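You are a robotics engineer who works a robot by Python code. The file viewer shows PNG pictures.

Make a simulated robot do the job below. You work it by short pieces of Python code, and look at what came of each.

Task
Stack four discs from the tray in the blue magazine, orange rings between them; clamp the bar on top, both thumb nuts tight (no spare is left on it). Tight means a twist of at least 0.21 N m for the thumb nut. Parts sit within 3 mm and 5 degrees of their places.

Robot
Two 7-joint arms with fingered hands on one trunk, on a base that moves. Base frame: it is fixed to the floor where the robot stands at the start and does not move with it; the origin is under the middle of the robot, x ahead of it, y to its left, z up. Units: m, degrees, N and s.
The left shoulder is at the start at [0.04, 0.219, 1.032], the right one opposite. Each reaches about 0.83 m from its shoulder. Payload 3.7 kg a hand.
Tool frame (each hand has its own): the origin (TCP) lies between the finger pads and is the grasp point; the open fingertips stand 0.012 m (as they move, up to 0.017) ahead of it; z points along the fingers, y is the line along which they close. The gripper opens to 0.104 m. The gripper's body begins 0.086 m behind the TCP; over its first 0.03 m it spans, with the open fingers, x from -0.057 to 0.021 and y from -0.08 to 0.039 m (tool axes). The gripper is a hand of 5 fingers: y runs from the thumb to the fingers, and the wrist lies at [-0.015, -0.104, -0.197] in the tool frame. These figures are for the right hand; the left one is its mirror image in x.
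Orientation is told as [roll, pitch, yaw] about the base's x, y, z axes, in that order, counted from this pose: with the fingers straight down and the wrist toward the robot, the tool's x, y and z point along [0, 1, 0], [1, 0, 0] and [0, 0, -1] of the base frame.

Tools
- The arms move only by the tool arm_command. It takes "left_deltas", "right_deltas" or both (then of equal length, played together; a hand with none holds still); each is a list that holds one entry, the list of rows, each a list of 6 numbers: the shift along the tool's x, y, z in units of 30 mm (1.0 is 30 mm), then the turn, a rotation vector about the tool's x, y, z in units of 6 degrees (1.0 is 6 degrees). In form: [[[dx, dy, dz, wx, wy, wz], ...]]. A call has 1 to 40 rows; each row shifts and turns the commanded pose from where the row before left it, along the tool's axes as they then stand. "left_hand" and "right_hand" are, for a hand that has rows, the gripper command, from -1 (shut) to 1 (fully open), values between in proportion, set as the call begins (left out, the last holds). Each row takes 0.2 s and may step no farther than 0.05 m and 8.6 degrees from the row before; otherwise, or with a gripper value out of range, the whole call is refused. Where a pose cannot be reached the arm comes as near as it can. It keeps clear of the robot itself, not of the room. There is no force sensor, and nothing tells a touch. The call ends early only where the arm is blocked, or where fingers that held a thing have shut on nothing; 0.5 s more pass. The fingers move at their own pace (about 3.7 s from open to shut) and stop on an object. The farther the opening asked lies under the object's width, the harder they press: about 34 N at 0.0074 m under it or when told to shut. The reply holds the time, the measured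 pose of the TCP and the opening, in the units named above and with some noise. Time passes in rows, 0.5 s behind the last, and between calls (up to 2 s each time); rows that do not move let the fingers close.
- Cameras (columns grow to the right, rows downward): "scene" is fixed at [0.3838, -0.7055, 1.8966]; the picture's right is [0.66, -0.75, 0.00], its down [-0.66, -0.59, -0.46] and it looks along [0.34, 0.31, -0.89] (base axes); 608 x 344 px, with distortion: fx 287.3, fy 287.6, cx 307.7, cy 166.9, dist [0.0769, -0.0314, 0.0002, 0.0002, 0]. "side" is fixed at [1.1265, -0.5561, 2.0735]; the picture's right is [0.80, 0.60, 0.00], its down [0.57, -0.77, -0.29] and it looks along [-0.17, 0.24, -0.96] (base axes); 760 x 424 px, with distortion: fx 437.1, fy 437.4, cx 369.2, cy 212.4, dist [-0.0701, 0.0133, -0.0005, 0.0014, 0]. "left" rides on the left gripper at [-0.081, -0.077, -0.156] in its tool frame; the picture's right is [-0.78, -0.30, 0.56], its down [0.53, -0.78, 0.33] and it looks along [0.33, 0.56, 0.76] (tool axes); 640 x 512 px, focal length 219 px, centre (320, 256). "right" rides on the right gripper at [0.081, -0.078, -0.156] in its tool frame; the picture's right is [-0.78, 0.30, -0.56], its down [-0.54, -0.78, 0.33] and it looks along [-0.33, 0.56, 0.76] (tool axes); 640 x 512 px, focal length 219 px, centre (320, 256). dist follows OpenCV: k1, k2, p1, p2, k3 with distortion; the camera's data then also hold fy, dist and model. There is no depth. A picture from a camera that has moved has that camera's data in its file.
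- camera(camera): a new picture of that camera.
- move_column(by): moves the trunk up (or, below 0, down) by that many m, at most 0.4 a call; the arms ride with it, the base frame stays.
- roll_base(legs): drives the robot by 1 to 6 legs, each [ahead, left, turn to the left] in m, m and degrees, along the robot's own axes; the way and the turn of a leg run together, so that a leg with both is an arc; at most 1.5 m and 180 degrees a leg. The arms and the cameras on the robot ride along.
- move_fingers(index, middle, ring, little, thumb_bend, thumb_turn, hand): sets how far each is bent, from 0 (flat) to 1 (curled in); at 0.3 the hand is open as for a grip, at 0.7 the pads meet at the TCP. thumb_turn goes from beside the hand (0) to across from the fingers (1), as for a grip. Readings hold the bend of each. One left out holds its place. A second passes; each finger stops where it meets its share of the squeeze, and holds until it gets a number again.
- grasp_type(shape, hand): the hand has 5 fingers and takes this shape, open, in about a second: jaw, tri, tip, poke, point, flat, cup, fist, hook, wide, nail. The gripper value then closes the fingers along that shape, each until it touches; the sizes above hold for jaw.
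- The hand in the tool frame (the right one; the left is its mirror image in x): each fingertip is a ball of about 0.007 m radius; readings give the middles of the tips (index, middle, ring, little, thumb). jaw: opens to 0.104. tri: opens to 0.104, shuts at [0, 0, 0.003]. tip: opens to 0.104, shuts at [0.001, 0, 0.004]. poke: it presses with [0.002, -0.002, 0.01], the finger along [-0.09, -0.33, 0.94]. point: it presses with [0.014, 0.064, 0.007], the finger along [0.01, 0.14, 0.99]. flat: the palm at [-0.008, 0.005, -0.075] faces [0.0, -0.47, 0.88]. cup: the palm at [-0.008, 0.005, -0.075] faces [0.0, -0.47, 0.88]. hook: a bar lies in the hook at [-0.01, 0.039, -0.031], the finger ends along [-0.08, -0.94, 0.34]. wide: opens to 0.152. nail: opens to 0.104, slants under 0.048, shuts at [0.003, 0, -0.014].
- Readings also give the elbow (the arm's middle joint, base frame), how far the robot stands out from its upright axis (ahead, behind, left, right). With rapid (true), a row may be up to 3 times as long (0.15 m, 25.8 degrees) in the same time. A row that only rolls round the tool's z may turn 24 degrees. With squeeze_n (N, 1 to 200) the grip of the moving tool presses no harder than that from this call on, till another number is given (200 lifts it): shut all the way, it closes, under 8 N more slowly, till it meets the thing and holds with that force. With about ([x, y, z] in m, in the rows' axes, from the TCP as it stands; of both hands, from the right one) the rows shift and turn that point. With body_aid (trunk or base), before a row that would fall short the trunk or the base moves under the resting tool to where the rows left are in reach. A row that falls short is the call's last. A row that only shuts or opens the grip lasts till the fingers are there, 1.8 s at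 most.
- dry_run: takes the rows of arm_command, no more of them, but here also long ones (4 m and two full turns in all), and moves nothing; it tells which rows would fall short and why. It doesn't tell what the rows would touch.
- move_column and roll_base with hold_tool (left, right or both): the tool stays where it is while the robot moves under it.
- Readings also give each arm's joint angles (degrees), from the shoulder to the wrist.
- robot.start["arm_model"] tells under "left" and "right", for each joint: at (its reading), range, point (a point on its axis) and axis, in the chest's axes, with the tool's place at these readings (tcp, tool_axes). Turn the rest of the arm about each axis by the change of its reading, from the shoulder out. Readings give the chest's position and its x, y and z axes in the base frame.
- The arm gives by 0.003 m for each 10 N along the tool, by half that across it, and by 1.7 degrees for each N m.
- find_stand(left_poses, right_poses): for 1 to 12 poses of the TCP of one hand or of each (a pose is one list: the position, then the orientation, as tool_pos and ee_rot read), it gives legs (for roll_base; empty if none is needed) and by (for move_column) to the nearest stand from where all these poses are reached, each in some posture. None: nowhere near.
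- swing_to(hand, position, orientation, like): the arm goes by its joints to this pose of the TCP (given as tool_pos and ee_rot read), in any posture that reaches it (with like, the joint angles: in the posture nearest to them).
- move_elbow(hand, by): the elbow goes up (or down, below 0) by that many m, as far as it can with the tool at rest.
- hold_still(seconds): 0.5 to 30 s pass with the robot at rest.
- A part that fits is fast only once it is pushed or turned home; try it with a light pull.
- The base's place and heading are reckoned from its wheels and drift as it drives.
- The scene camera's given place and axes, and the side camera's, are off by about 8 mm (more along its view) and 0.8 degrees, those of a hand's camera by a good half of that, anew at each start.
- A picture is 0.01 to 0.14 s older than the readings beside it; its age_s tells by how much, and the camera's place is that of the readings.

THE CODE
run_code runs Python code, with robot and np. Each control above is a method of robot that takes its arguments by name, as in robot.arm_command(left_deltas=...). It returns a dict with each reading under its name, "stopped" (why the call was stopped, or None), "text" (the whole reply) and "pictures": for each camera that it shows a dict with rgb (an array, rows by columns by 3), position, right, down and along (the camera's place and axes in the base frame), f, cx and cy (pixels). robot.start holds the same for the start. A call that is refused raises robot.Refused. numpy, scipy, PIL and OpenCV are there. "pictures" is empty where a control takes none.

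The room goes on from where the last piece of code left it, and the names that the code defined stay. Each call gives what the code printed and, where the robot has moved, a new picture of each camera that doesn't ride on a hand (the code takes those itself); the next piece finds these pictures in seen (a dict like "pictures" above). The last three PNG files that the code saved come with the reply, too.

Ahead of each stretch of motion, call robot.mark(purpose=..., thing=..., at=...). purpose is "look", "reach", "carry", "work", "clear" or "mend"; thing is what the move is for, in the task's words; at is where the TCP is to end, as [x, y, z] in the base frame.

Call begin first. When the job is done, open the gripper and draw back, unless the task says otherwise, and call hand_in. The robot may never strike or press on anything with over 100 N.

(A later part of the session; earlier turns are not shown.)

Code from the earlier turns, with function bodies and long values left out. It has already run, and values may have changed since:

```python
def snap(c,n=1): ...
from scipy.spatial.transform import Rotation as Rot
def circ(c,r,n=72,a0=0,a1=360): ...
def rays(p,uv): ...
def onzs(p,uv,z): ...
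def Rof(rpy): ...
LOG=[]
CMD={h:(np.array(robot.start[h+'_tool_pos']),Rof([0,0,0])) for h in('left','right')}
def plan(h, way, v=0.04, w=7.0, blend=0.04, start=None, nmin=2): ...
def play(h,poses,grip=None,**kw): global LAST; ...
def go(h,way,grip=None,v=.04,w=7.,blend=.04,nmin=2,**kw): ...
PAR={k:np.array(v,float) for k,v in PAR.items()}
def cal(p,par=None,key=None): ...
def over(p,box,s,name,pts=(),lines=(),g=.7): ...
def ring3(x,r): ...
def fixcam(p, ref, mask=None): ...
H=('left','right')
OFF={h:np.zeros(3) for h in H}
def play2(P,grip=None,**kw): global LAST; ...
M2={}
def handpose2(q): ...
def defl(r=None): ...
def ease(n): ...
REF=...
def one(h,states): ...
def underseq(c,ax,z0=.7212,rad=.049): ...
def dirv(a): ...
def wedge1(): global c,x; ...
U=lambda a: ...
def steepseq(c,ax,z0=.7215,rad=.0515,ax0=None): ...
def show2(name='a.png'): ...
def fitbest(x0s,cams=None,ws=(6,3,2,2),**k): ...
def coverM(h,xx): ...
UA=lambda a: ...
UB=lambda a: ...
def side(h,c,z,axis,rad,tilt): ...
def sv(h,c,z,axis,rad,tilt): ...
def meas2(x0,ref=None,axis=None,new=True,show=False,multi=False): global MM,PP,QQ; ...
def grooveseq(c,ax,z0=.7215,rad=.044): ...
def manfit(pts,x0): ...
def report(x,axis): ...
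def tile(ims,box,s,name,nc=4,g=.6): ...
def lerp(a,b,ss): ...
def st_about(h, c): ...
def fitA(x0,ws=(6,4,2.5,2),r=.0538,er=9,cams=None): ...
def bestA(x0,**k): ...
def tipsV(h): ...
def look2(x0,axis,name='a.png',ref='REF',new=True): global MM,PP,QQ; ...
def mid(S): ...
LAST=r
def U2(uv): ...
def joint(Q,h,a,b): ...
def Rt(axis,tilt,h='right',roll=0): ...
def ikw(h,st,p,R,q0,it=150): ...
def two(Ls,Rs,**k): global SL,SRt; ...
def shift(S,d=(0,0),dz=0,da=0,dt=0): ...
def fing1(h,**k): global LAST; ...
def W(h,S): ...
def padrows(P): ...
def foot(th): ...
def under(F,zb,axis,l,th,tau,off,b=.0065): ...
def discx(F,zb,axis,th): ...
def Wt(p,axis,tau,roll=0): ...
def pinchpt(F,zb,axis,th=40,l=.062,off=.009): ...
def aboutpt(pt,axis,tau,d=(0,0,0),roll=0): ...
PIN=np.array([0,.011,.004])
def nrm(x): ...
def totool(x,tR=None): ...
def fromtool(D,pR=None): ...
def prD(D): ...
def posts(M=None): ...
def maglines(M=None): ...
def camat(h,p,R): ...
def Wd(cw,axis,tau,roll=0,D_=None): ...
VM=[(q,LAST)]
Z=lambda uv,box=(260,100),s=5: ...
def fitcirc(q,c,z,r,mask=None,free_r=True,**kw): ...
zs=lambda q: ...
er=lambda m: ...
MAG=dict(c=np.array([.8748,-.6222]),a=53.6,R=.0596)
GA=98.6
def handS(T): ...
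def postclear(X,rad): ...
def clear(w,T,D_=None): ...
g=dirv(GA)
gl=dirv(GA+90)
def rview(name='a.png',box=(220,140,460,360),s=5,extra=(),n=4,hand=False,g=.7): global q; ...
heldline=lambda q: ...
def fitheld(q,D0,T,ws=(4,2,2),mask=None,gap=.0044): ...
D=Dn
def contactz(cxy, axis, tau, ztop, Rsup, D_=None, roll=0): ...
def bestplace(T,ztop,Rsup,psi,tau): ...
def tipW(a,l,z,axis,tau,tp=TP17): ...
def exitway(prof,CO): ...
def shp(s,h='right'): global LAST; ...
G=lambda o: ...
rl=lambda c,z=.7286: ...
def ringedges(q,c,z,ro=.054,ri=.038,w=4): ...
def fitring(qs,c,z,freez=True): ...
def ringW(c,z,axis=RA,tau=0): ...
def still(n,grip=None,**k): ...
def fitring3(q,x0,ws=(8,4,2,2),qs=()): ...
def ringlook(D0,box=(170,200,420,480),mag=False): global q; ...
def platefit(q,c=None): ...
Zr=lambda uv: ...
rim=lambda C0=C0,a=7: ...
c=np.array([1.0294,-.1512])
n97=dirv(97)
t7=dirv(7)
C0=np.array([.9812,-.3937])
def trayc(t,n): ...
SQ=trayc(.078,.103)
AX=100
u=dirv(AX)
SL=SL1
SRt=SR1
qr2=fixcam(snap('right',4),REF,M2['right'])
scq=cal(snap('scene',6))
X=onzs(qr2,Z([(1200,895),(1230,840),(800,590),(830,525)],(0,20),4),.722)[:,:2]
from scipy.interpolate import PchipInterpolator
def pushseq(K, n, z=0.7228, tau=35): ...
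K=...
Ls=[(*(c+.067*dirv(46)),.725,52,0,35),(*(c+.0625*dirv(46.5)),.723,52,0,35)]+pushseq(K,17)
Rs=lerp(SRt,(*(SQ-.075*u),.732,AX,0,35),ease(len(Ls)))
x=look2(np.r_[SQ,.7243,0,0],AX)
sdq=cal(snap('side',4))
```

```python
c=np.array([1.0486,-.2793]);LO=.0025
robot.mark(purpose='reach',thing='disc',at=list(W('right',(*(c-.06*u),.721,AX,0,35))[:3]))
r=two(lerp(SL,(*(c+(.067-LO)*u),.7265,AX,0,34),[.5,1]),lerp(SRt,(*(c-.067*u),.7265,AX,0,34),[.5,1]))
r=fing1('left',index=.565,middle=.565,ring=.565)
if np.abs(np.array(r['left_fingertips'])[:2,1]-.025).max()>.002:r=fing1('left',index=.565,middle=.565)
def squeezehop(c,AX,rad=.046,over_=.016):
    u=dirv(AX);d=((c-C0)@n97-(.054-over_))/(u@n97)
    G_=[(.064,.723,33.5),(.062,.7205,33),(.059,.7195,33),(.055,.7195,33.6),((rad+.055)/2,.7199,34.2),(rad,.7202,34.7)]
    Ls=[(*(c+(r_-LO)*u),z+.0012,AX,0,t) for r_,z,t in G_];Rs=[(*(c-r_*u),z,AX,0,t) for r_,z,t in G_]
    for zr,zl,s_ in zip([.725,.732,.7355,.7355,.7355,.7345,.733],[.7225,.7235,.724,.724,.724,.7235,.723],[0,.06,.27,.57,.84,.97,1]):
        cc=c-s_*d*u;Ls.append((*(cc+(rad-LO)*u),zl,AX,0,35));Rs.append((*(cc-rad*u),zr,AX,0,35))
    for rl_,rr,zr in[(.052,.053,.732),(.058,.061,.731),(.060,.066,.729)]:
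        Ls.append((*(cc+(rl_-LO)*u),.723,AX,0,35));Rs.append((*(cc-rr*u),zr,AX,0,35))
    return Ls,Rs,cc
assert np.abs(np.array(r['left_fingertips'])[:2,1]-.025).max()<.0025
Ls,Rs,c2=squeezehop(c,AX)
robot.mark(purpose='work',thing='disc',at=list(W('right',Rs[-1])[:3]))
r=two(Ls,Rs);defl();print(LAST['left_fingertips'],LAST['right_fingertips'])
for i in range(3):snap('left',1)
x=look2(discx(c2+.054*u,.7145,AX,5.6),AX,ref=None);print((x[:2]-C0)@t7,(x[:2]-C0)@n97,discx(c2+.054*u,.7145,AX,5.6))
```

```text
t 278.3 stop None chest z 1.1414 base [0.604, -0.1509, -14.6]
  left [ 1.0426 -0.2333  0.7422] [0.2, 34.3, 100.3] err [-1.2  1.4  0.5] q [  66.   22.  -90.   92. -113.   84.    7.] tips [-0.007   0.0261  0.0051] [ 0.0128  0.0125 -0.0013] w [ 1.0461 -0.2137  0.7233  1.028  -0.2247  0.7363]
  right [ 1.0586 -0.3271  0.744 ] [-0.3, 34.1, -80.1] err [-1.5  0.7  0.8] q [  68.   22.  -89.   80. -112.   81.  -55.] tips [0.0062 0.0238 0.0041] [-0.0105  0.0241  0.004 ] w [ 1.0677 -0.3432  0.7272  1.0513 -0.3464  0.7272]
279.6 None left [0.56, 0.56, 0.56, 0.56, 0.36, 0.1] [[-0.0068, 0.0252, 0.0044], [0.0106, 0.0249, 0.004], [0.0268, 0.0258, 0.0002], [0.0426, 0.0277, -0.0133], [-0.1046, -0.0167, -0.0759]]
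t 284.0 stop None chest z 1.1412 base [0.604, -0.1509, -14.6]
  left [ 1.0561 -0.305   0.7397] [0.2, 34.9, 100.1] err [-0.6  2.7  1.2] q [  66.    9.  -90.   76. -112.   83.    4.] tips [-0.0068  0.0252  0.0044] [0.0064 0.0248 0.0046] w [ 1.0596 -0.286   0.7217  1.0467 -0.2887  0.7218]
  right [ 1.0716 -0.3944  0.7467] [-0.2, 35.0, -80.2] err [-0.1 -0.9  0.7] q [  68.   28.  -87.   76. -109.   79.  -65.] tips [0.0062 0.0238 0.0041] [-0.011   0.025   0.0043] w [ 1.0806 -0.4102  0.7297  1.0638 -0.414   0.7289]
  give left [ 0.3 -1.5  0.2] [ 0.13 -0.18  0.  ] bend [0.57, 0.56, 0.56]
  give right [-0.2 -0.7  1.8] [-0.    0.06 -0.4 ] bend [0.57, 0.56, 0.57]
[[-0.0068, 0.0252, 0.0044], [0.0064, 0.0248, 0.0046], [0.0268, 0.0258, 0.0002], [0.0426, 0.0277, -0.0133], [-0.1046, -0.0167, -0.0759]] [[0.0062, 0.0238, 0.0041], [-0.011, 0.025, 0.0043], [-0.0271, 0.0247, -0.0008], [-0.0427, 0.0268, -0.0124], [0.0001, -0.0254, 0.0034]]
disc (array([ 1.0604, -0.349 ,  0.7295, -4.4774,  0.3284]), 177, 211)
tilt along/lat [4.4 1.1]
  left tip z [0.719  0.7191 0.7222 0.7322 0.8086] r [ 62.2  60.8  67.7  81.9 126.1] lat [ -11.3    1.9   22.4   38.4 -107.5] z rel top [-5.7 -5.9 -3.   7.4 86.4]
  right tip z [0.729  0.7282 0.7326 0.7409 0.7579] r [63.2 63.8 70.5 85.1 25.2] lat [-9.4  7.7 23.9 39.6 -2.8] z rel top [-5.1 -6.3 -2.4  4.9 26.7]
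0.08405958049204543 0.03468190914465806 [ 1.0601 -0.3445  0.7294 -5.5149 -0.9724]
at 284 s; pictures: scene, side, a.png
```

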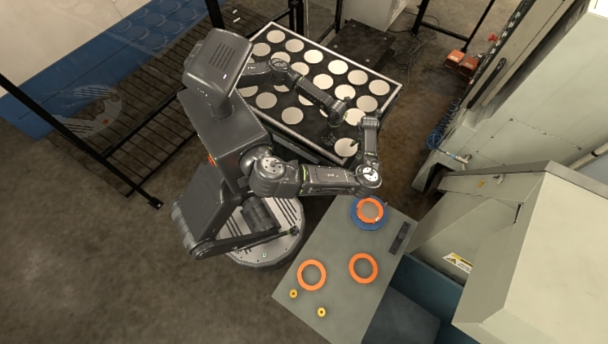

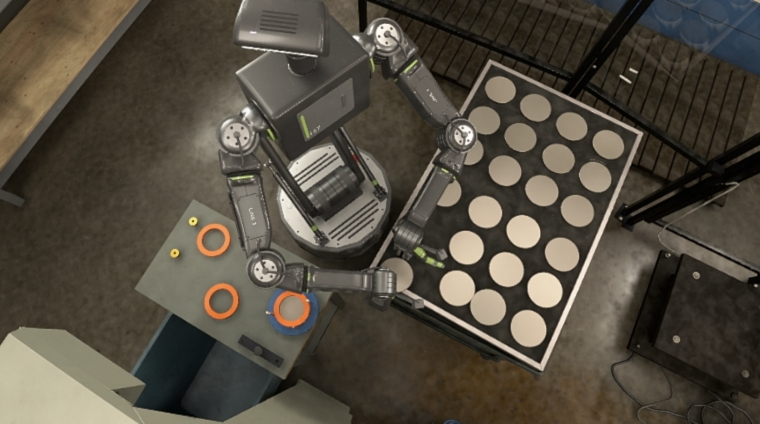

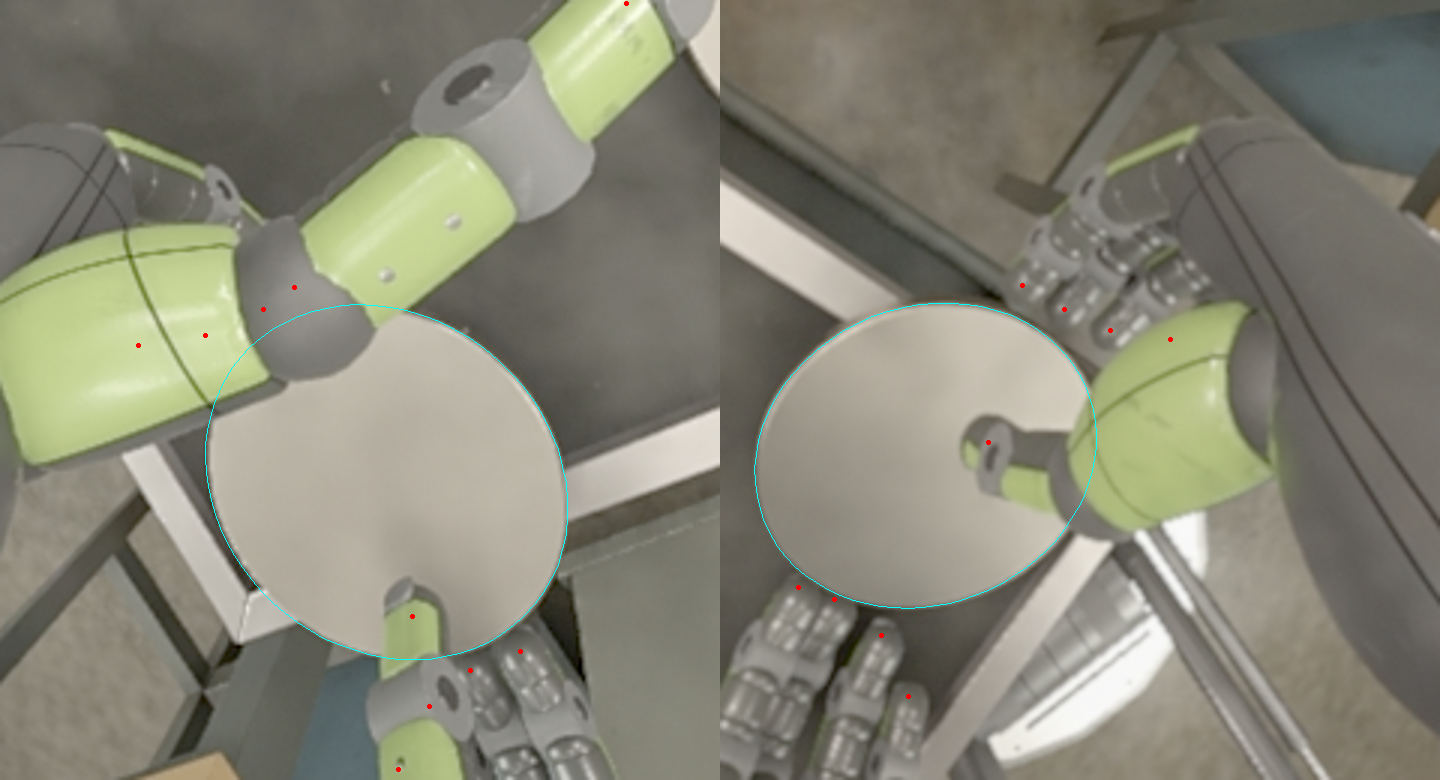

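```python
def ray2(q,uv):
    d=rays(q,np.array([uv],float))[0];return np.array([(q['position'][:2]-C0)@n97,q['position'][2]]),np.array([d[:2]@n97,d[2]])
(a1,d1_),(a2,d2_)=ray2(qr2,Z((1230,812),(0,20),4)),ray2(QQ['right'],U2((860,170)))
s_=np.linalg.solve(np.c_[d1_,-d2_],a2-a1);tube=a1+s_[0]*d1_;print('tube n,z',tube);assert tube[1]<.69
def tiltup(c,AX):
    u=dirv(AX);lat=dirv(AX+90);F=c+.053*u;zb=.7145
    Rs=[(*(c-r_*u-o*lat),z,AX,0,t) for r_,z,t,o in[(.0645,.724,35,.001),(.064,.7175,35,.002),(.060,.7145,35,.003),(.0535,.7145,36,.004),(.0495,.7178,37.5,.004)]]
    up=[(.102,7.5,40),(.1005,11,43),(.098,15,46.5),(.0955,19,50),(.092,22,53),(.089,24,54.5)]
    Rs+=[under(F,zb,AX,l,th,t,.004) for l,th,t in up]
    L0=(*(c+(.0595-LO)*u),.7232,AX,0,38)
    Ls=lerp(SL,L0,ease(5))+[(*(c+(.0595-LO+.7*(foot(th)-foot(5)))*u),.7232,AX,0,38+.15*th) for l,th,t in up]
    return Ls,Rs,F
Ls,Rs,F=tiltup(x[:2],AX);zb=.7145
robot.mark(purpose='work',thing='disc',at=list(W('right',Rs[-1])[:3]))
r=two(Ls,Rs);print(LAST['left_fingertips'],LAST['right_fingertips'])
x=look2(discx(F,zb,AX,24),AX,ref=None);print(discx(F,zb,AX,24))
```

```text
tube n,z [-0.0209  0.5969]
t 286.7 stop None chest z 1.1412 base [0.6041, -0.1509, -14.6]
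  left [ 1.0563 -0.3012  0.7416] [0.1, 41.0, 99.7] err [0.2 6.  0.9] q [  65.   13.  -89.   82. -114.   78.    4.] tips [-0.0047  0.0244  0.0036] [0.0139 0.0254 0.0046] w [ 1.0582 -0.2846  0.7229  1.0399 -0.2876  0.7215]
  right [ 1.0701 -0.3702  0.7669] [0.2, 54.6, -80.0] err [-0.7 -2.   0.3] q [ 64.  30. -79.  70. -93.  76. -78.] tips [0.0052 0.0231 0.0043] [-0.0113  0.0241  0.0043] w [ 1.077  -0.379   0.7456  1.0608 -0.3824  0.7447]
[[-0.0047, 0.0244, 0.0036], [0.0139, 0.0254, 0.0046], [0.0268, 0.0258, 0.0002], [0.0426, 0.0277, -0.0133], [-0.1046, -0.0167, -0.0759]] [[0.0052, 0.0231, 0.0043], [-0.0113, 0.0241, 0.0043], [-0.028, 0.0242, 0.0002], [-0.0427, 0.0268, -0.0124], [0.0001, -0.0254, 0.0034]]
disc (array([  1.0589,  -0.3418,   0.7464, -24.4028,  -4.7215]), 127, 145)
tilt along/lat [24.9 -0.4]
  left tip z [0.7219 0.7205 0.7235 0.7325 0.8089] r [ 59.6  60.4  65.2  77.  117.2] lat [  -9.     9.6   22.5   38.2 -109.6] z rel top [ 0.3 -0.8  3.4 15.9 87.3]
  right tip z [0.7456 0.7448 0.7471 0.7522 0.7858] r [36.4 34.9 44.2 62.9 27.5] lat [-11.9   4.6  21.3  36.   -7.1] z rel top [-16.8 -17.7 -17.  -17.2  31.1]
[  1.0591  -0.3415   0.7453 -23.6354  -4.1676]
at 287 s; pictures: scene, side, a.png
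```

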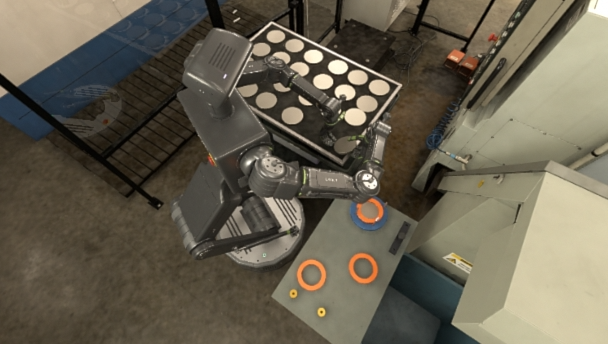

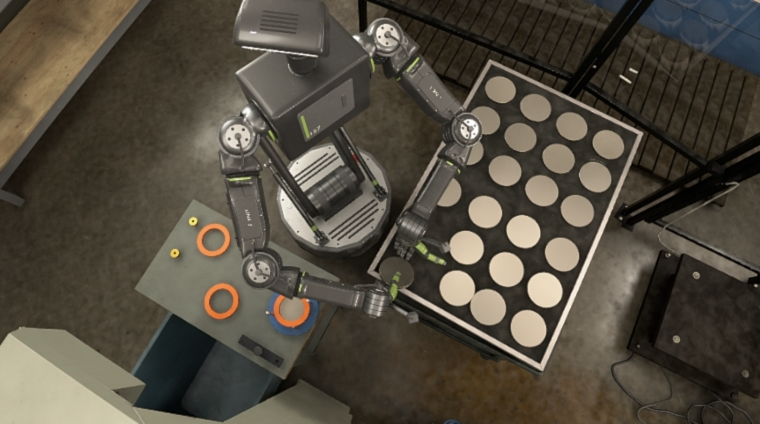

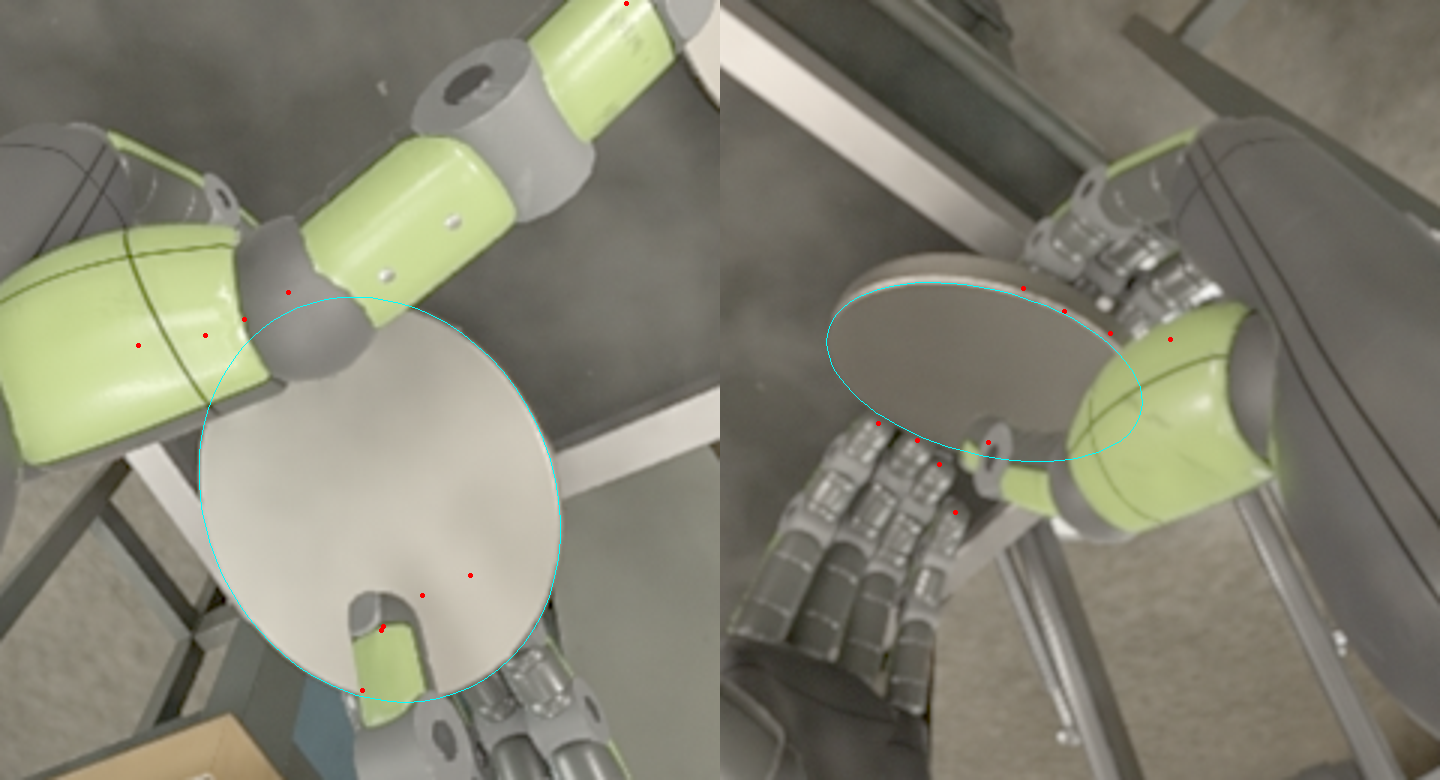

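```python
def pinchlift(F,AX):
    pp=pinchpt(F,.7145,AX,th=43,l=.061,off=.009);robot.mark(purpose='reach',thing='disc',at=list(pp))
    r=go('right',[Wt(pp,AX,56)],grip=-.615,v=.009,w=3,nmin=5);print(r['right_fingertips'])
    r=still(8,-1);print(r['right_fingertips'],r['right_gripper_width'])
    T=np.array(r['right_fingertips'])
    if T[1,1]-T[4,1]>.0205:r=still(3);print(r['right_fingertips']);T=np.array(r['right_fingertips'])
    assert T[1,1]-T[4,1]<.0215
    w=aboutpt(PIN,AX,60,np.r_[-.010*dirv(AX),.028]);robot.mark(purpose='carry',thing='disc',at=list(w[:3]))
    r=go('right',[w],v=.012,nmin=4);print(r['right_fingertips'],r['right_gripper_width'])
pinchlift(F,AX)
x=look2(fromtool(D),AX,ref=None);Ds=totool(x);prD(Ds);Dn=fitheld(QQ['right'],Ds,LAST['right_fingertips'])
```

```text
t 288.6 stop None pos [1.0687, -0.3389, 0.7603] rot [0.4, 55.8, -79.7] err mm [ 1.  -2.6  0.7] w 0.0213 q [63.2, 27.6, -79.0, 71.2, -93.6, 74.9, -75.3] chest z 1.1425
[[0.0061, 0.0206, 0.0034], [-0.0116, 0.0202, 0.0038], [-0.028, 0.0206, 0.0008], [-0.0416, 0.0203, -0.0119], [0.0007, -0.0125, 0.0019]]
t 292.1 stop None pos [1.0671, -0.3385, 0.759] rot [0.3, 55.8, -79.8] err mm [-0.6 -2.2 -0.6] w 0.0089 q [63.1, 27.6, -79.1, 71.4, -93.8, 74.8, -75.1] chest z 1.1426
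[[0.0057, 0.0173, 0.0044], [-0.0113, 0.0163, 0.0041], [-0.0269, 0.0158, -0.0001], [-0.0408, 0.015, -0.0135], [0.0, -0.0013, 0.0006]] 0.0089
t 294.5 stop None pos [1.07, -0.3448, 0.7891] rot [-0.1, 59.6, -80.0] err mm [0.4 2.1 1.3] w 0.0082 q [64.3, 29.3, -76.5, 71.1, -89.0, 77.6, -77.8] chest z 1.1419
[[0.0069, 0.0184, 0.0053], [-0.0118, 0.0145, 0.0036], [-0.027, 0.013, -0.0007], [-0.0417, 0.0117, -0.0128], [0.0053, 0.0002, 0.0008]] 0.0082
disc (array([  1.0663,  -0.343 ,   0.7837, -25.5593,   8.5057]), 97, 104)
tilt along/lat [23.7 12.8]
  left tip z [0.7264 0.7217 0.7255 0.7344 0.81  ] r [ 66.6  76.   79.2  91.4 104.8] lat [ -7.4   3.4  19.9  37.6 -89.7] z rel top [-32.9 -36.4 -35.8 -27.1  75.4]
  right tip z [0.771  0.7753 0.7788 0.786  0.789 ] r [14.3  5.7 21.3 39.8  9.6] lat [-14.1   5.   20.5  35.9  -8.5] z rel top [-11.8 -11.8 -13.2 -13.8   6. ]
in hand: top centre [-4.5  3.8  5.3] normal angles x/z [12.4 -6.1]
68 73 in hand: top centre [-2.1  2.5  6.1] normal angles x/z [12. -7.]
at 295 s; pictures: scene, side, a.png
```

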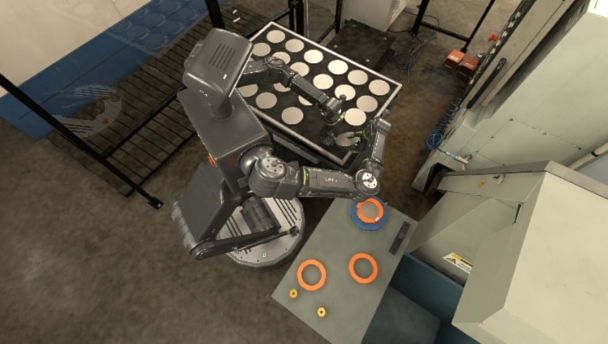

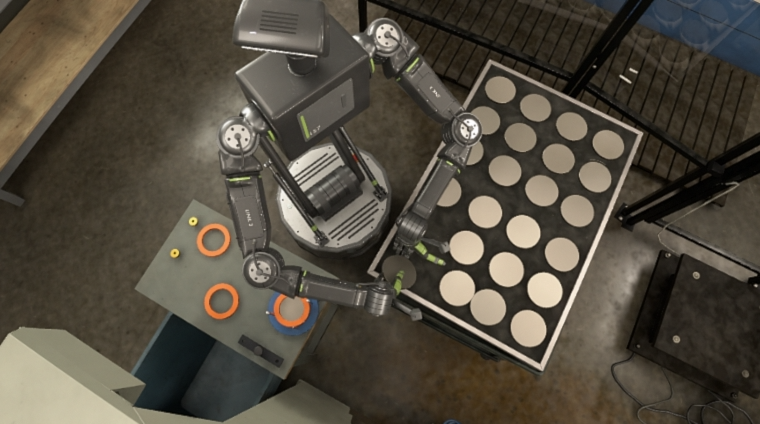

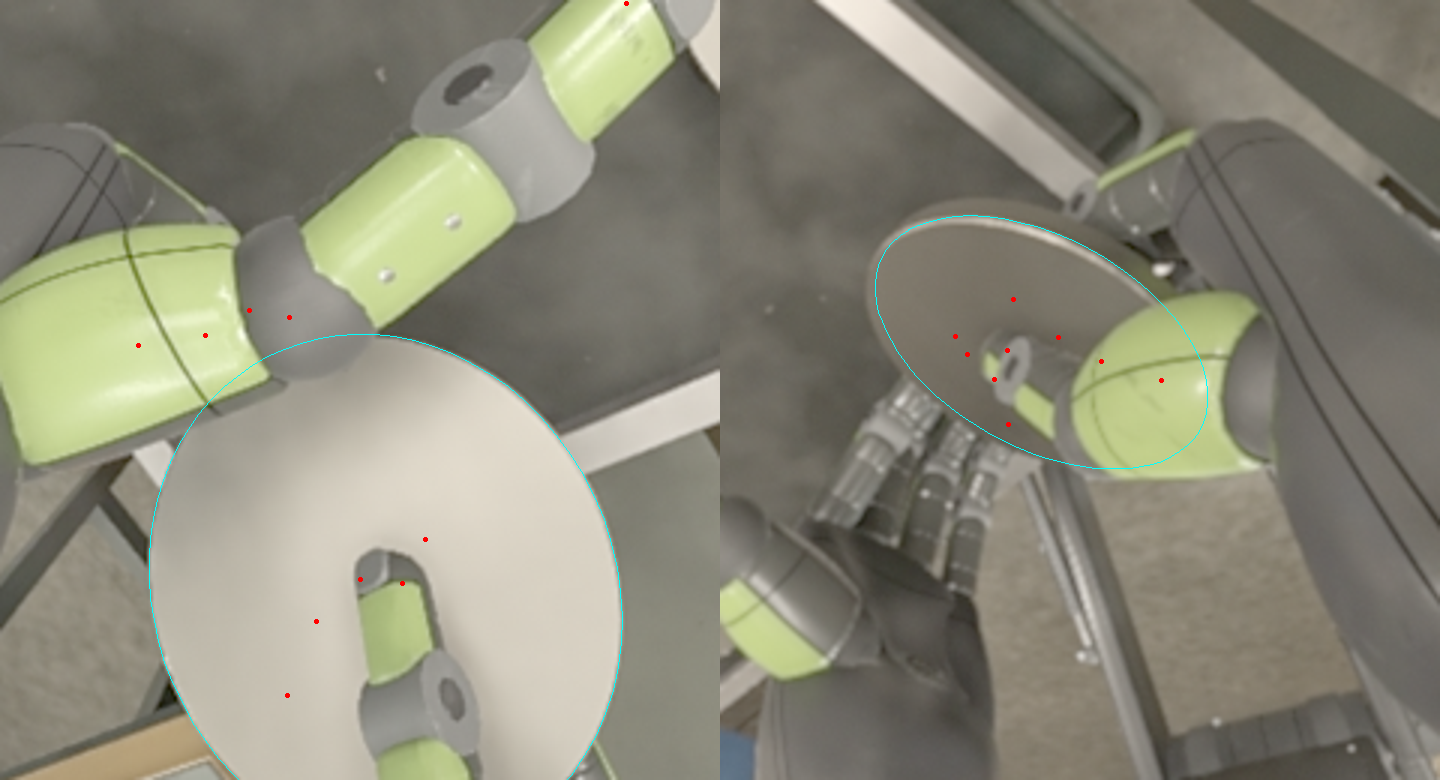

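```python
r=robot.hold_still(seconds=.6);LAST=r;LOG.append(r);print(r['time'],r['right_fingertips'],r['right_gripper_width'],r['left_fingertips'])
x=look2(x,AX,ref=None);Ds=totool(x);prD(Ds);Dn=fitheld(QQ['right'],Ds,LAST['right_fingertips'])
```

```text
295.1 [[0.0069, 0.0184, 0.0053], [-0.0111, 0.0148, 0.0038], [-0.027, 0.013, -0.0007], [-0.0422, 0.0118, -0.0119], [0.0035, -0.0002, 0.0007]] 0.0083 [[-0.0009, 0.018, 0.0058], [0.0121, 0.0231, 0.0031], [0.0268, 0.0258, 0.0002], [0.0426, 0.0277, -0.0133], [-0.1046, -0.0167, -0.0759]]
disc (array([  1.0674,  -0.342 ,   0.783 , -22.7401,   8.6865]), 87, 129)
tilt along/lat [20.9 12.5]
  left tip z [0.7233 0.722  0.7224 0.7313 0.807 ] r [ 67.1  72.9  79.2  91.6 108.6] lat [ -8.5   4.2  18.8  36.4 -91.3] z rel top [-37.8 -39.7 -41.  -32.5  70.4]
  right tip z [0.7693 0.7732 0.777  0.7836 0.7877] r [15.   5.4 21.3 40.   8.7] lat [-14.6   3.8  20.   35.9  -7.2] z rel top [-13.  -13.1 -14.1 -14.5   4.9]
in hand: top centre [-4.7  2.3  5.8] normal angles x/z [12.3 -8.8]
64 72 in hand: top centre [-2.2  2.5  6. ] normal angles x/z [11.8 -6.9]
at 295 s; pictures: scene, side, a.png
```

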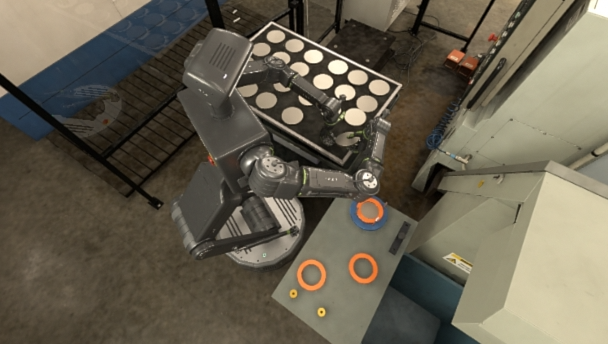

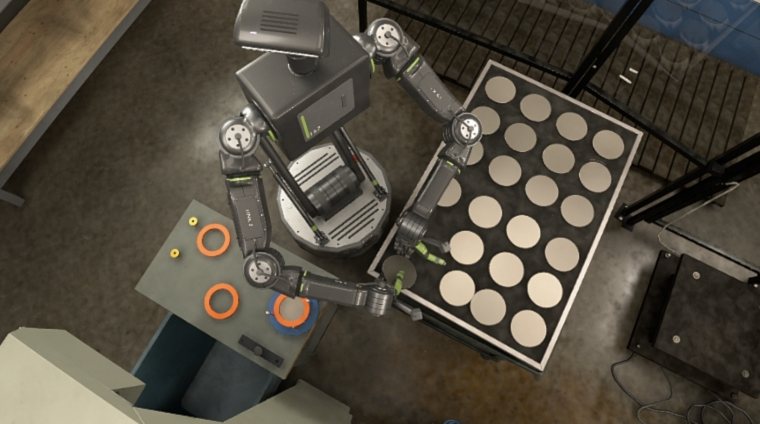

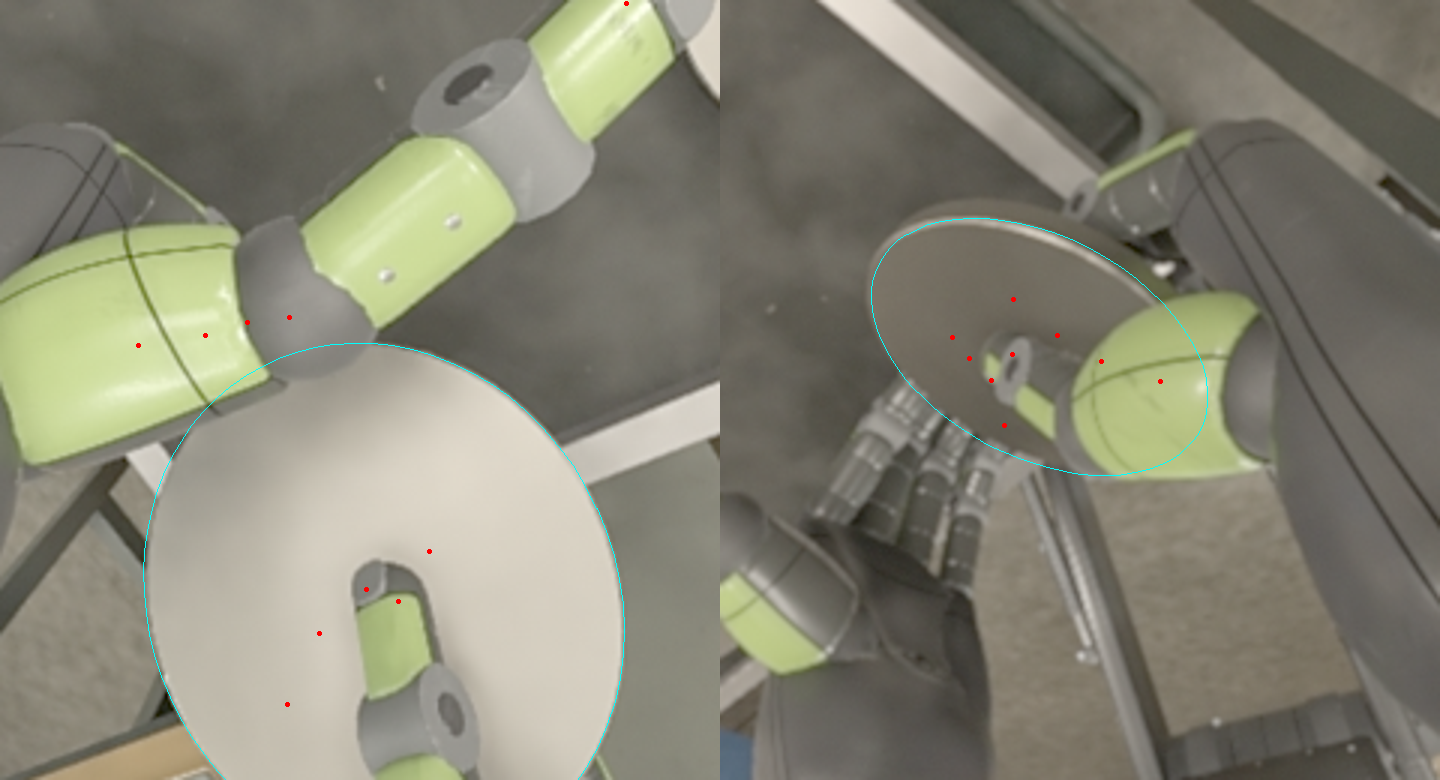

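```python
def Rt(axis,tilt,h='right',roll=0):
    yaw=axis-180 if h=='right' else axis
    return Rof([0,0,yaw])@Rot.from_rotvec([tilt,0,0],degrees=True).as_matrix()@Rot.from_rotvec([0,0,roll],degrees=True).as_matrix()
from scipy.optimize import minimize
def bestplace(T,ztop,psi,tau,roll,Rsup=.054,pr=True):
    z=contactz(MAG['c'],GA+psi,tau,ztop,Rsup,roll=roll)
    def f(a):
        o=clear(Wd(np.r_[MAG['c']+a[0]*1e-3*g+a[1]*1e-3*gl,z],GA+psi,tau,roll),T,D);v=np.r_[o[0],o[2]];return np.log(np.exp(-3*np.clip(v,-20,50)).sum())/3
    s=minimize(f,[2,0],method='Nelder-Mead',options=dict(xatol=.1,fatol=.02,initial_simplex=[[2,0],[3.5,0],[2,1.5]]));cx=MAG['c']+s.x[0]*1e-3*g+s.x[1]*1e-3*gl
    w=Wd(np.r_[cx,z],GA+psi,tau,roll);o=clear(w,T,D);xx=fromtool(D,(w[:3]-OFF['right'],Rof(w[3:])));E=ring3(xx,.054)-nrm(xx)*.0097;ft=E[E[:,2].argmin(),:2]-MAG['c']
    if pr:print(psi,tau,roll,'clear',round(min(o[0].min(),o[2].min()),1),'e,l',np.round(s.x,1),np.round(o[0][2:],1),np.round(o[2],1),'z',round(z,4),'low',round(o[1],4),'tilt',np.round([xx[3:]@gl,xx[3:]@g],1),'foot',np.round([ft@g*1e3,ft@gl*1e3]))
    return cx,z
D=((Ds[0]+Dn[0])/2,Dn[1]);T=LAST['right_fingertips']
for tau in(44,49):
  for ro in(0,-6):
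    for ps in(8,13,18):bestplace(T,.7525,ps,tau,ro)
```

```text
8 44 0 clear 1.5 e,l [ 3.6 -6.5] [1.5 1.6] [ 4.5  7.7 12.4  1.8] z 0.7946 low 0.7771 tilt [39.7  7.3] foot [ 38. -11.]
13 44 0 clear 1.4 e,l [ 0.3 -2.9] [1.4 1.5] [8.3 9.2 6.8 1.7] z 0.7946 low 0.7771 tilt [40.2  3.8] foot [35. -4.]
18 44 0 clear 1.1 e,l [-3.3  0.3] [1.2 1.1] [12.  11.7  1.5  1.4] z 0.7946 low 0.7771 tilt [40.4  0.3] foot [32.  2.]
8 44 -6 clear 1.6 e,l [ 1. -4.] [1.6 1.6] [ 5.9 10.   7.1  2.2] z 0.7939 low 0.7773 tilt [39.4  0.8] foot [36. -7.]
13 44 -6 clear 1.3 e,l [-2.3 -0.6] [1.4 1.3] [ 9.4 11.7  1.9  2.2] z 0.7939 low 0.7773 tilt [39.3 -2.6] foot [33. -1.]
18 44 -6 clear 0.1 e,l [0.1 4.1] [0.1 0.1] [8.9 8.1 0.6 8. ] z 0.7939 low 0.7773 tilt [39. -6.] foot [36.  7.]
8 49 0 clear 1.4 e,l [ 4.6 -6.4] [1.4 1.6] [ 1.8  5.7 12.   1.6] z 0.7916 low 0.7732 tilt [34.8  7.7] foot [ 42. -16.]
13 49 0 clear 1.3 e,l [ 1.6 -2.6] [1.3 1.3] [5.8 6.4 6.6 1.7] z 0.7916 low 0.7732 tilt [35.4  4.7] foot [39. -9.]
18 49 0 clear 1.0 e,l [-2.   0.6] [1.1 1. ] [9.9 8.3 1.3 1.3] z 0.7916 low 0.7732 tilt [35.7  1.6] foot [36. -2.]
8 49 -6 clear 1.5 e,l [ 2.4 -3.8] [1.5 1.5] [3.2 7.  7.3 2. ] z 0.7908 low 0.7733 tilt [34.5  1.4] foot [41. -7.]
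13 49 -6 clear 1.2 e,l [-1.2 -0.4] [1.3 1.2] [7.3 8.5 2.  1.7] z 0.7908 low 0.7733 tilt [34.4 -1.6] foot [38.  0.]
18 49 -6 clear -0.1 e,l [0.7 4.4] [-0.1 -0.1] [7.8 5.3 0.2 6.7] z 0.7908 low 0.7733 tilt [34.2 -4.6] foot [39.  8.]
at 295 s; pictures: none, as the robot has not moved
```

```python
PSI=10;TAU=49;RO=-5
cxy,zc=bestplace(T,.7525,PSI,TAU,RO)
CO=np.array([0,-.0013])
c7=np.array(PAR['d7']);print(c7,PAR['d9'],PAR['d11'],PAR['d12'],(c7-C0)@t7,(c7-C0)@n97)
SL1=(*(c7+.070*dirv(52)),.735,54,0,35)
PR_=plan('right',[Wd([1.03,-.40,.865],102,58,-3),Wd(np.r_[cxy+.05*g,.878],GA+PSI-1,TAU+2,RO),Wd(np.r_[cxy+CO,.866],GA+PSI,TAU,RO)],v=.033,blend=.05)
PL_=plan('left',[W('left',(1.06,-.26,.752,95,0,38)),W('left',(*(c7+.062*dirv(52)),.752,56,0,35)),W('left',SL1)],v=.033,blend=.03,nmin=len(PR_))
robot.mark(purpose='carry',thing='disc',at=list(Wd(np.r_[cxy,zc],GA+PSI,TAU,RO)[:3]))
r=play2(padrows({'left':PL_,'right':PR_}));SL=SL1;print(r['right_fingertips'],r['right_gripper_width'])
q=rview(extra=[heldline]);VM.append((q,LAST));T=LAST['right_fingertips'];Dn=fitheld(q,D,T);print(platefit(q),handpose2(q)[0]-(CMD['right'][0]-OFF['right']))
```

```text
10 49 -5 clear 1.4 e,l [ 1.7 -2.7] [1.4 1.4] [4.4 7.  6.  2. ] z 0.7909 low 0.7732 tilt [34.6  1.3] foot [41. -6.]
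[ 1.1882 -0.1439] [ 1.3271 -0.1273] [ 1.172  -0.0089] [1.3063 0.0093] 0.23586323305821488 0.22271093005082374
t 298.8 stop None chest z 1.1414 base [0.604, -0.1509, -14.6]
  left [ 1.2232 -0.1041  0.7512] [0.4, 35.0, 54.0] err [-0.2  2.3  0.7] q [  72.   26.  -88.   51. -101.   75.  -85.] tips [-0.0009  0.018   0.0058] [0.0108 0.025  0.0041] w [ 1.2306 -0.0954  0.7361  1.2251 -0.083   0.7336]
  right [ 0.8827 -0.6224  0.8722] [6.0, 48.9, -63.6] err [1.  0.8 0.3] q [  63.   77.  -68.   93.  -84.   86. -112.] tips [0.0069 0.0184 0.0053] [-0.0097  0.0153  0.0044] w [ 0.8932 -0.6269  0.8553  0.8771 -0.6319  0.8571]
[[0.0069, 0.0184, 0.0053], [-0.0097, 0.0153, 0.0044], [-0.0258, 0.0132, 0.0], [-0.0419, 0.0121, -0.0129], [0.0035, -0.0002, 0.0007]] 0.0084
56 69 in hand: top centre [-1.8  2.5  7.8] normal angles x/z [12.7 -5.1]
(array([ 0.8743, -0.6231]), 35, 35) [ 0.0014 -0.0005 -0.0012]
at 299 s; pictures: scene, side, a.png
```

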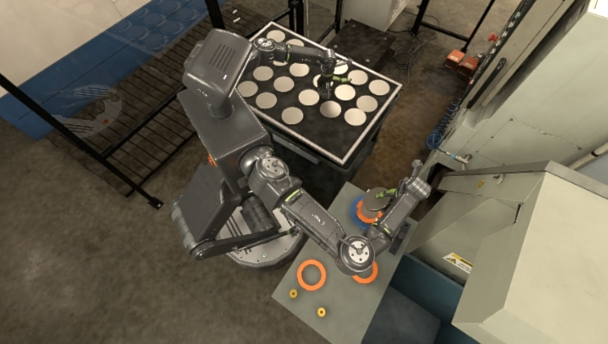

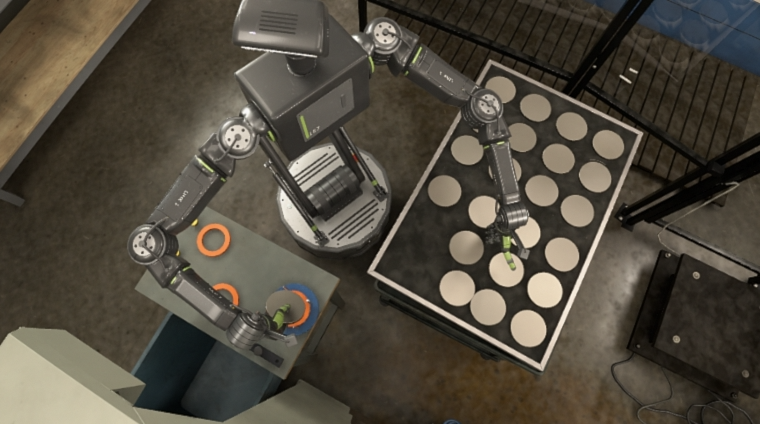

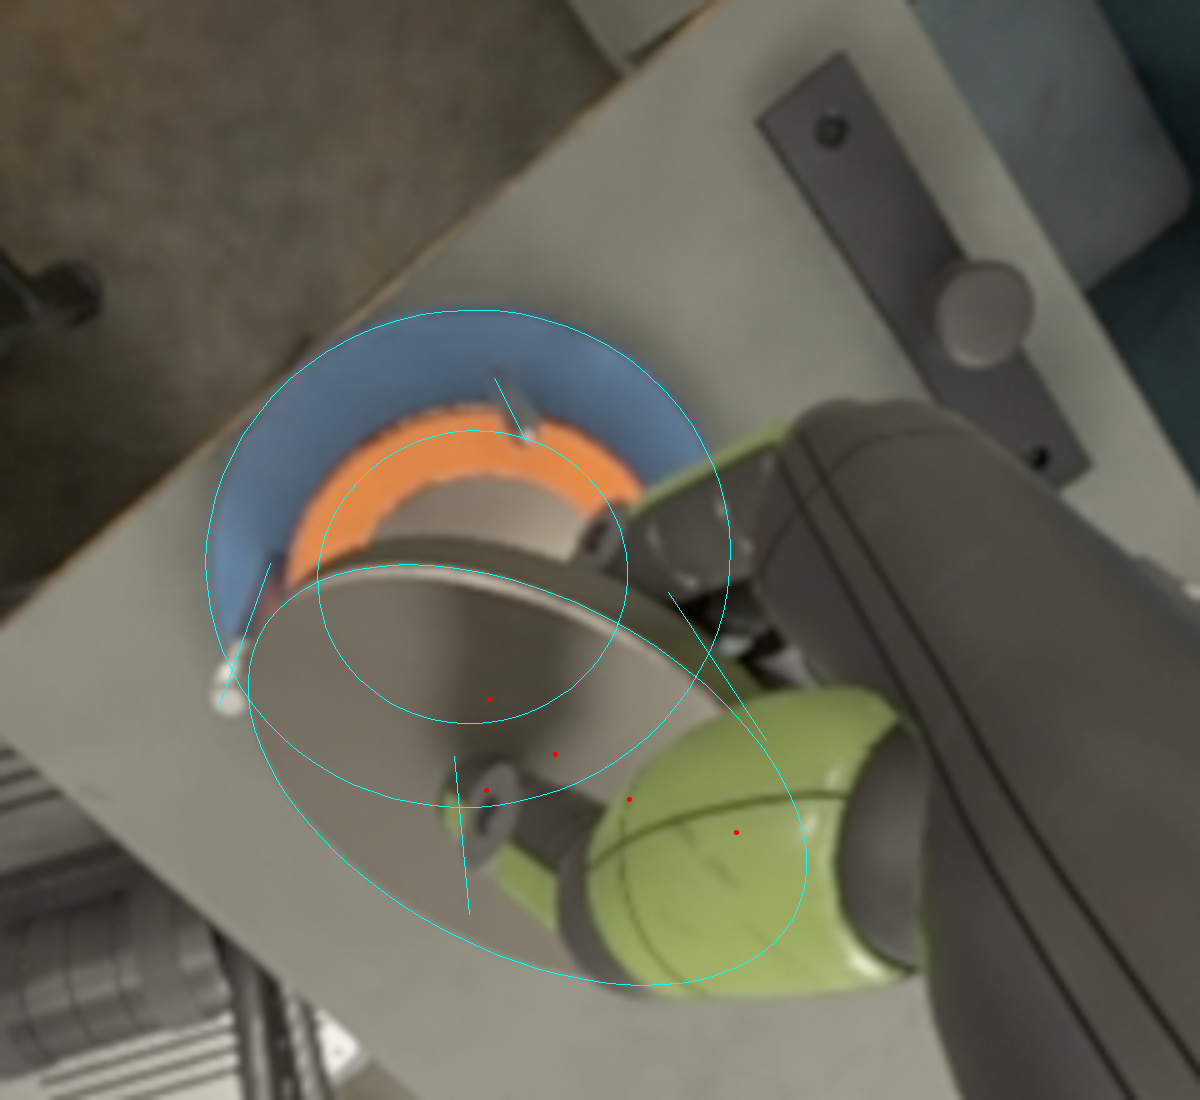

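```python
D=((D[0]+Dn[0])/2,Dn[1]);CO=np.array([-.001,-.001])
cxy,zc=bestplace(T,.7525,PSI,TAU,RO);c2_,z2=bestplace(T,.7525,PSI,56,RO)
way=[Wd(np.r_[cxy+CO,.855],GA+PSI,TAU,RO),Wd(np.r_[cxy+CO,zc+.010],GA+PSI,TAU,RO),Wd(np.r_[c2_+CO,z2+.001],GA+PSI,56,RO)]
r=go('right',way,v=.010,w=3,blend=.005);print(r['right_fingertips'],r['right_gripper_width'])
q=rview(extra=[heldline]);VM.append((q,LAST));T=LAST['right_fingertips'];Dn=fitheld(q,D,T);print(platefit(q),handpose2(q)[0]-(CMD['right'][0]-OFF['right']))
```

```text
10 49 -5 clear 1.6 e,l [ 2.  -3.3] [1.7 1.6] [4.6 7.5 7.1 2.2] z 0.7921 low 0.775 tilt [36.5  1.9] foot [40. -6.]
10 56 -5 clear 1.5 e,l [ 3.1 -3.1] [1.5 1.6] [2.  4.4 6.6 1.8] z 0.7874 low 0.7674 tilt [29.6  2.9] foot [45. -5.]
t 301.7 stop None pos [0.8797, -0.6215, 0.7957] rot [7.5, 55.5, -62.4] err mm [-0.9  1.7  1.3] w 0.0085 q [57.9, 71.9, -75.5, 81.9, -78.4, 78.0, -121.5] chest z 1.1407
[[0.0069, 0.0184, 0.0053], [-0.0099, 0.0162, 0.0044], [-0.0258, 0.0132, 0.0], [-0.0399, 0.0106, -0.013], [0.0035, -0.0002, 0.0007]] 0.0085
58 59 in hand: top centre [-2.7  2.5  5.9] normal angles x/z [11.7 -5.6]
(array([ 0.8742, -0.6229]), 30, 30) [0.0005 0.0015 0.0002]
at 302 s; pictures: scene, side, a.png
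```

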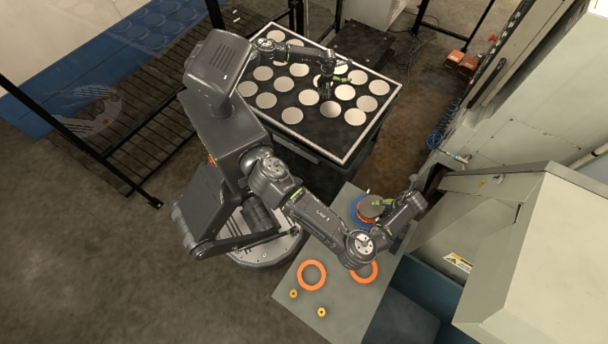

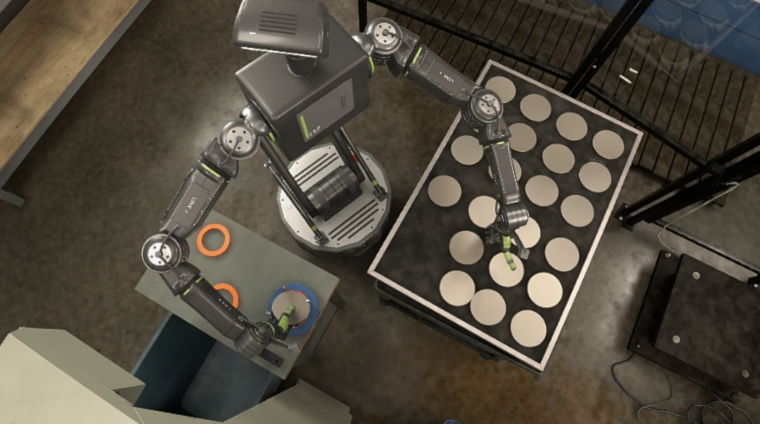

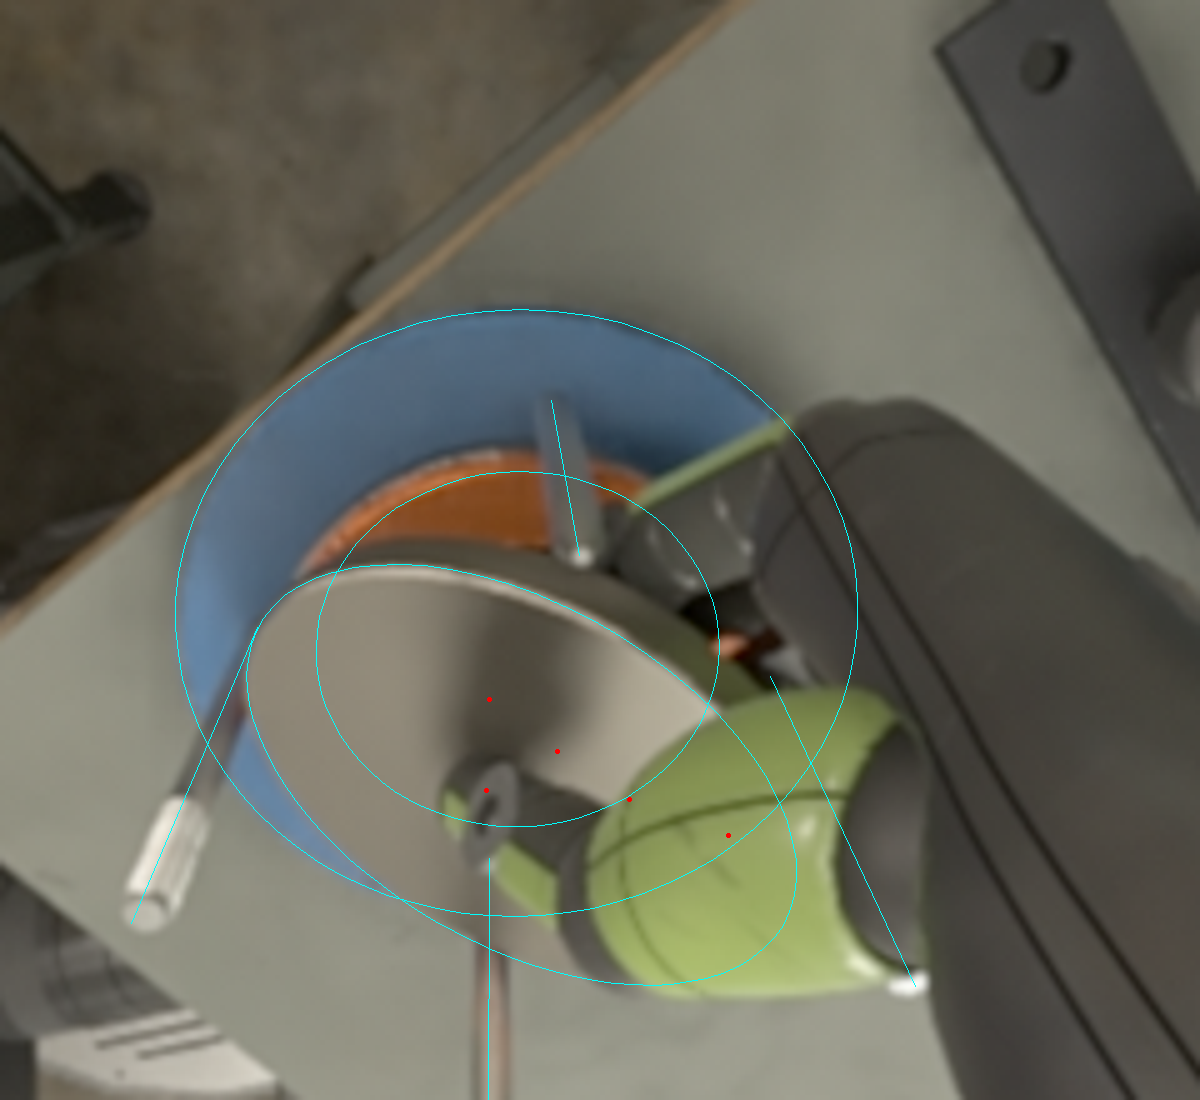

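```python
def laydown(ztop,tau=56):
    way=exitway([(.024,ztop+.021,51,8),(.038,ztop+.0138,44,7),(.048,ztop+.0092,38,6),(.055,ztop+.008,35,6),(.060,ztop+.0058,35,6),(.066,ztop+.005,35,6),(.078,ztop+.012,35,6)],CO)
    w0=aboutpt(PIN,GA+PSI,tau,np.r_[.001*g,-.002],RO*.6)
    P0=plan('right',[w0],nmin=4);P1=plan('right',way,v=.0055,w=3,blend=.006,start=P0[-1])
    robot.mark(purpose='clear',thing='disc',at=list(way[-1][:3]))
    r=play('right',P0+P1,grip=-.6);print(r['right_fingertips'],r['right_gripper_width'])
    q=rview(box=(160,170,420,420),extra=[circ([*MAG['c'],ztop+.0098],.054,73,0,359.9)]);VM.append((q,LAST))
    a=platefit(q);b=fitcirc(q,MAG['c'],ztop+.0098,.054,M2['right'],sign=-1,chan=[0,1,0]);print(a,b,(b[0]-a[0])*1e3)
laydown(.7525)
```

```text
0.024 0.7735 51 -0.011 [5.3 5.1] 0.7662
   0.038 0.7663 44 -0.011 [9.5 9.3] 0.7596
   0.048 0.7616999999999999 38 -0.009 [14.2 14.3] 0.755
   0.055 0.7605 35 -0.0085 [19.5 17.1] 0.7538
   0.06 0.7583 35 -0.0085 [24.  19.2] 0.7516
   0.066 0.7575 35 -0.0085 [28.3 18.3] 0.7508
   0.078 0.7645 35 -0.0085 [35.7 20.4] 0.7578
t 306.2 stop None pos [0.8956, -0.6868, 0.7783] rot [0.1, 35.2, -75.4] err mm [1.6 0.2 0.5] w 0.0211 q [59.6, 73.5, -77.2, 86.0, -99.3, 72.4, -105.7] chest z 1.1416
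[[0.005, 0.0179, 0.0042], [-0.0108, 0.0168, 0.0042], [-0.0273, 0.0181, -0.0001], [-0.0424, 0.0191, -0.012], [-0.0001, -0.0194, 0.0031]] 0.0211
(array([ 0.8729, -0.622 ]), 25, 26) (array([ 0.8703, -0.6208]), np.float64(0.055403006071832274), 98, 98) [-2.6366  1.1727]
at 306 s; pictures: scene, side, a.png
```

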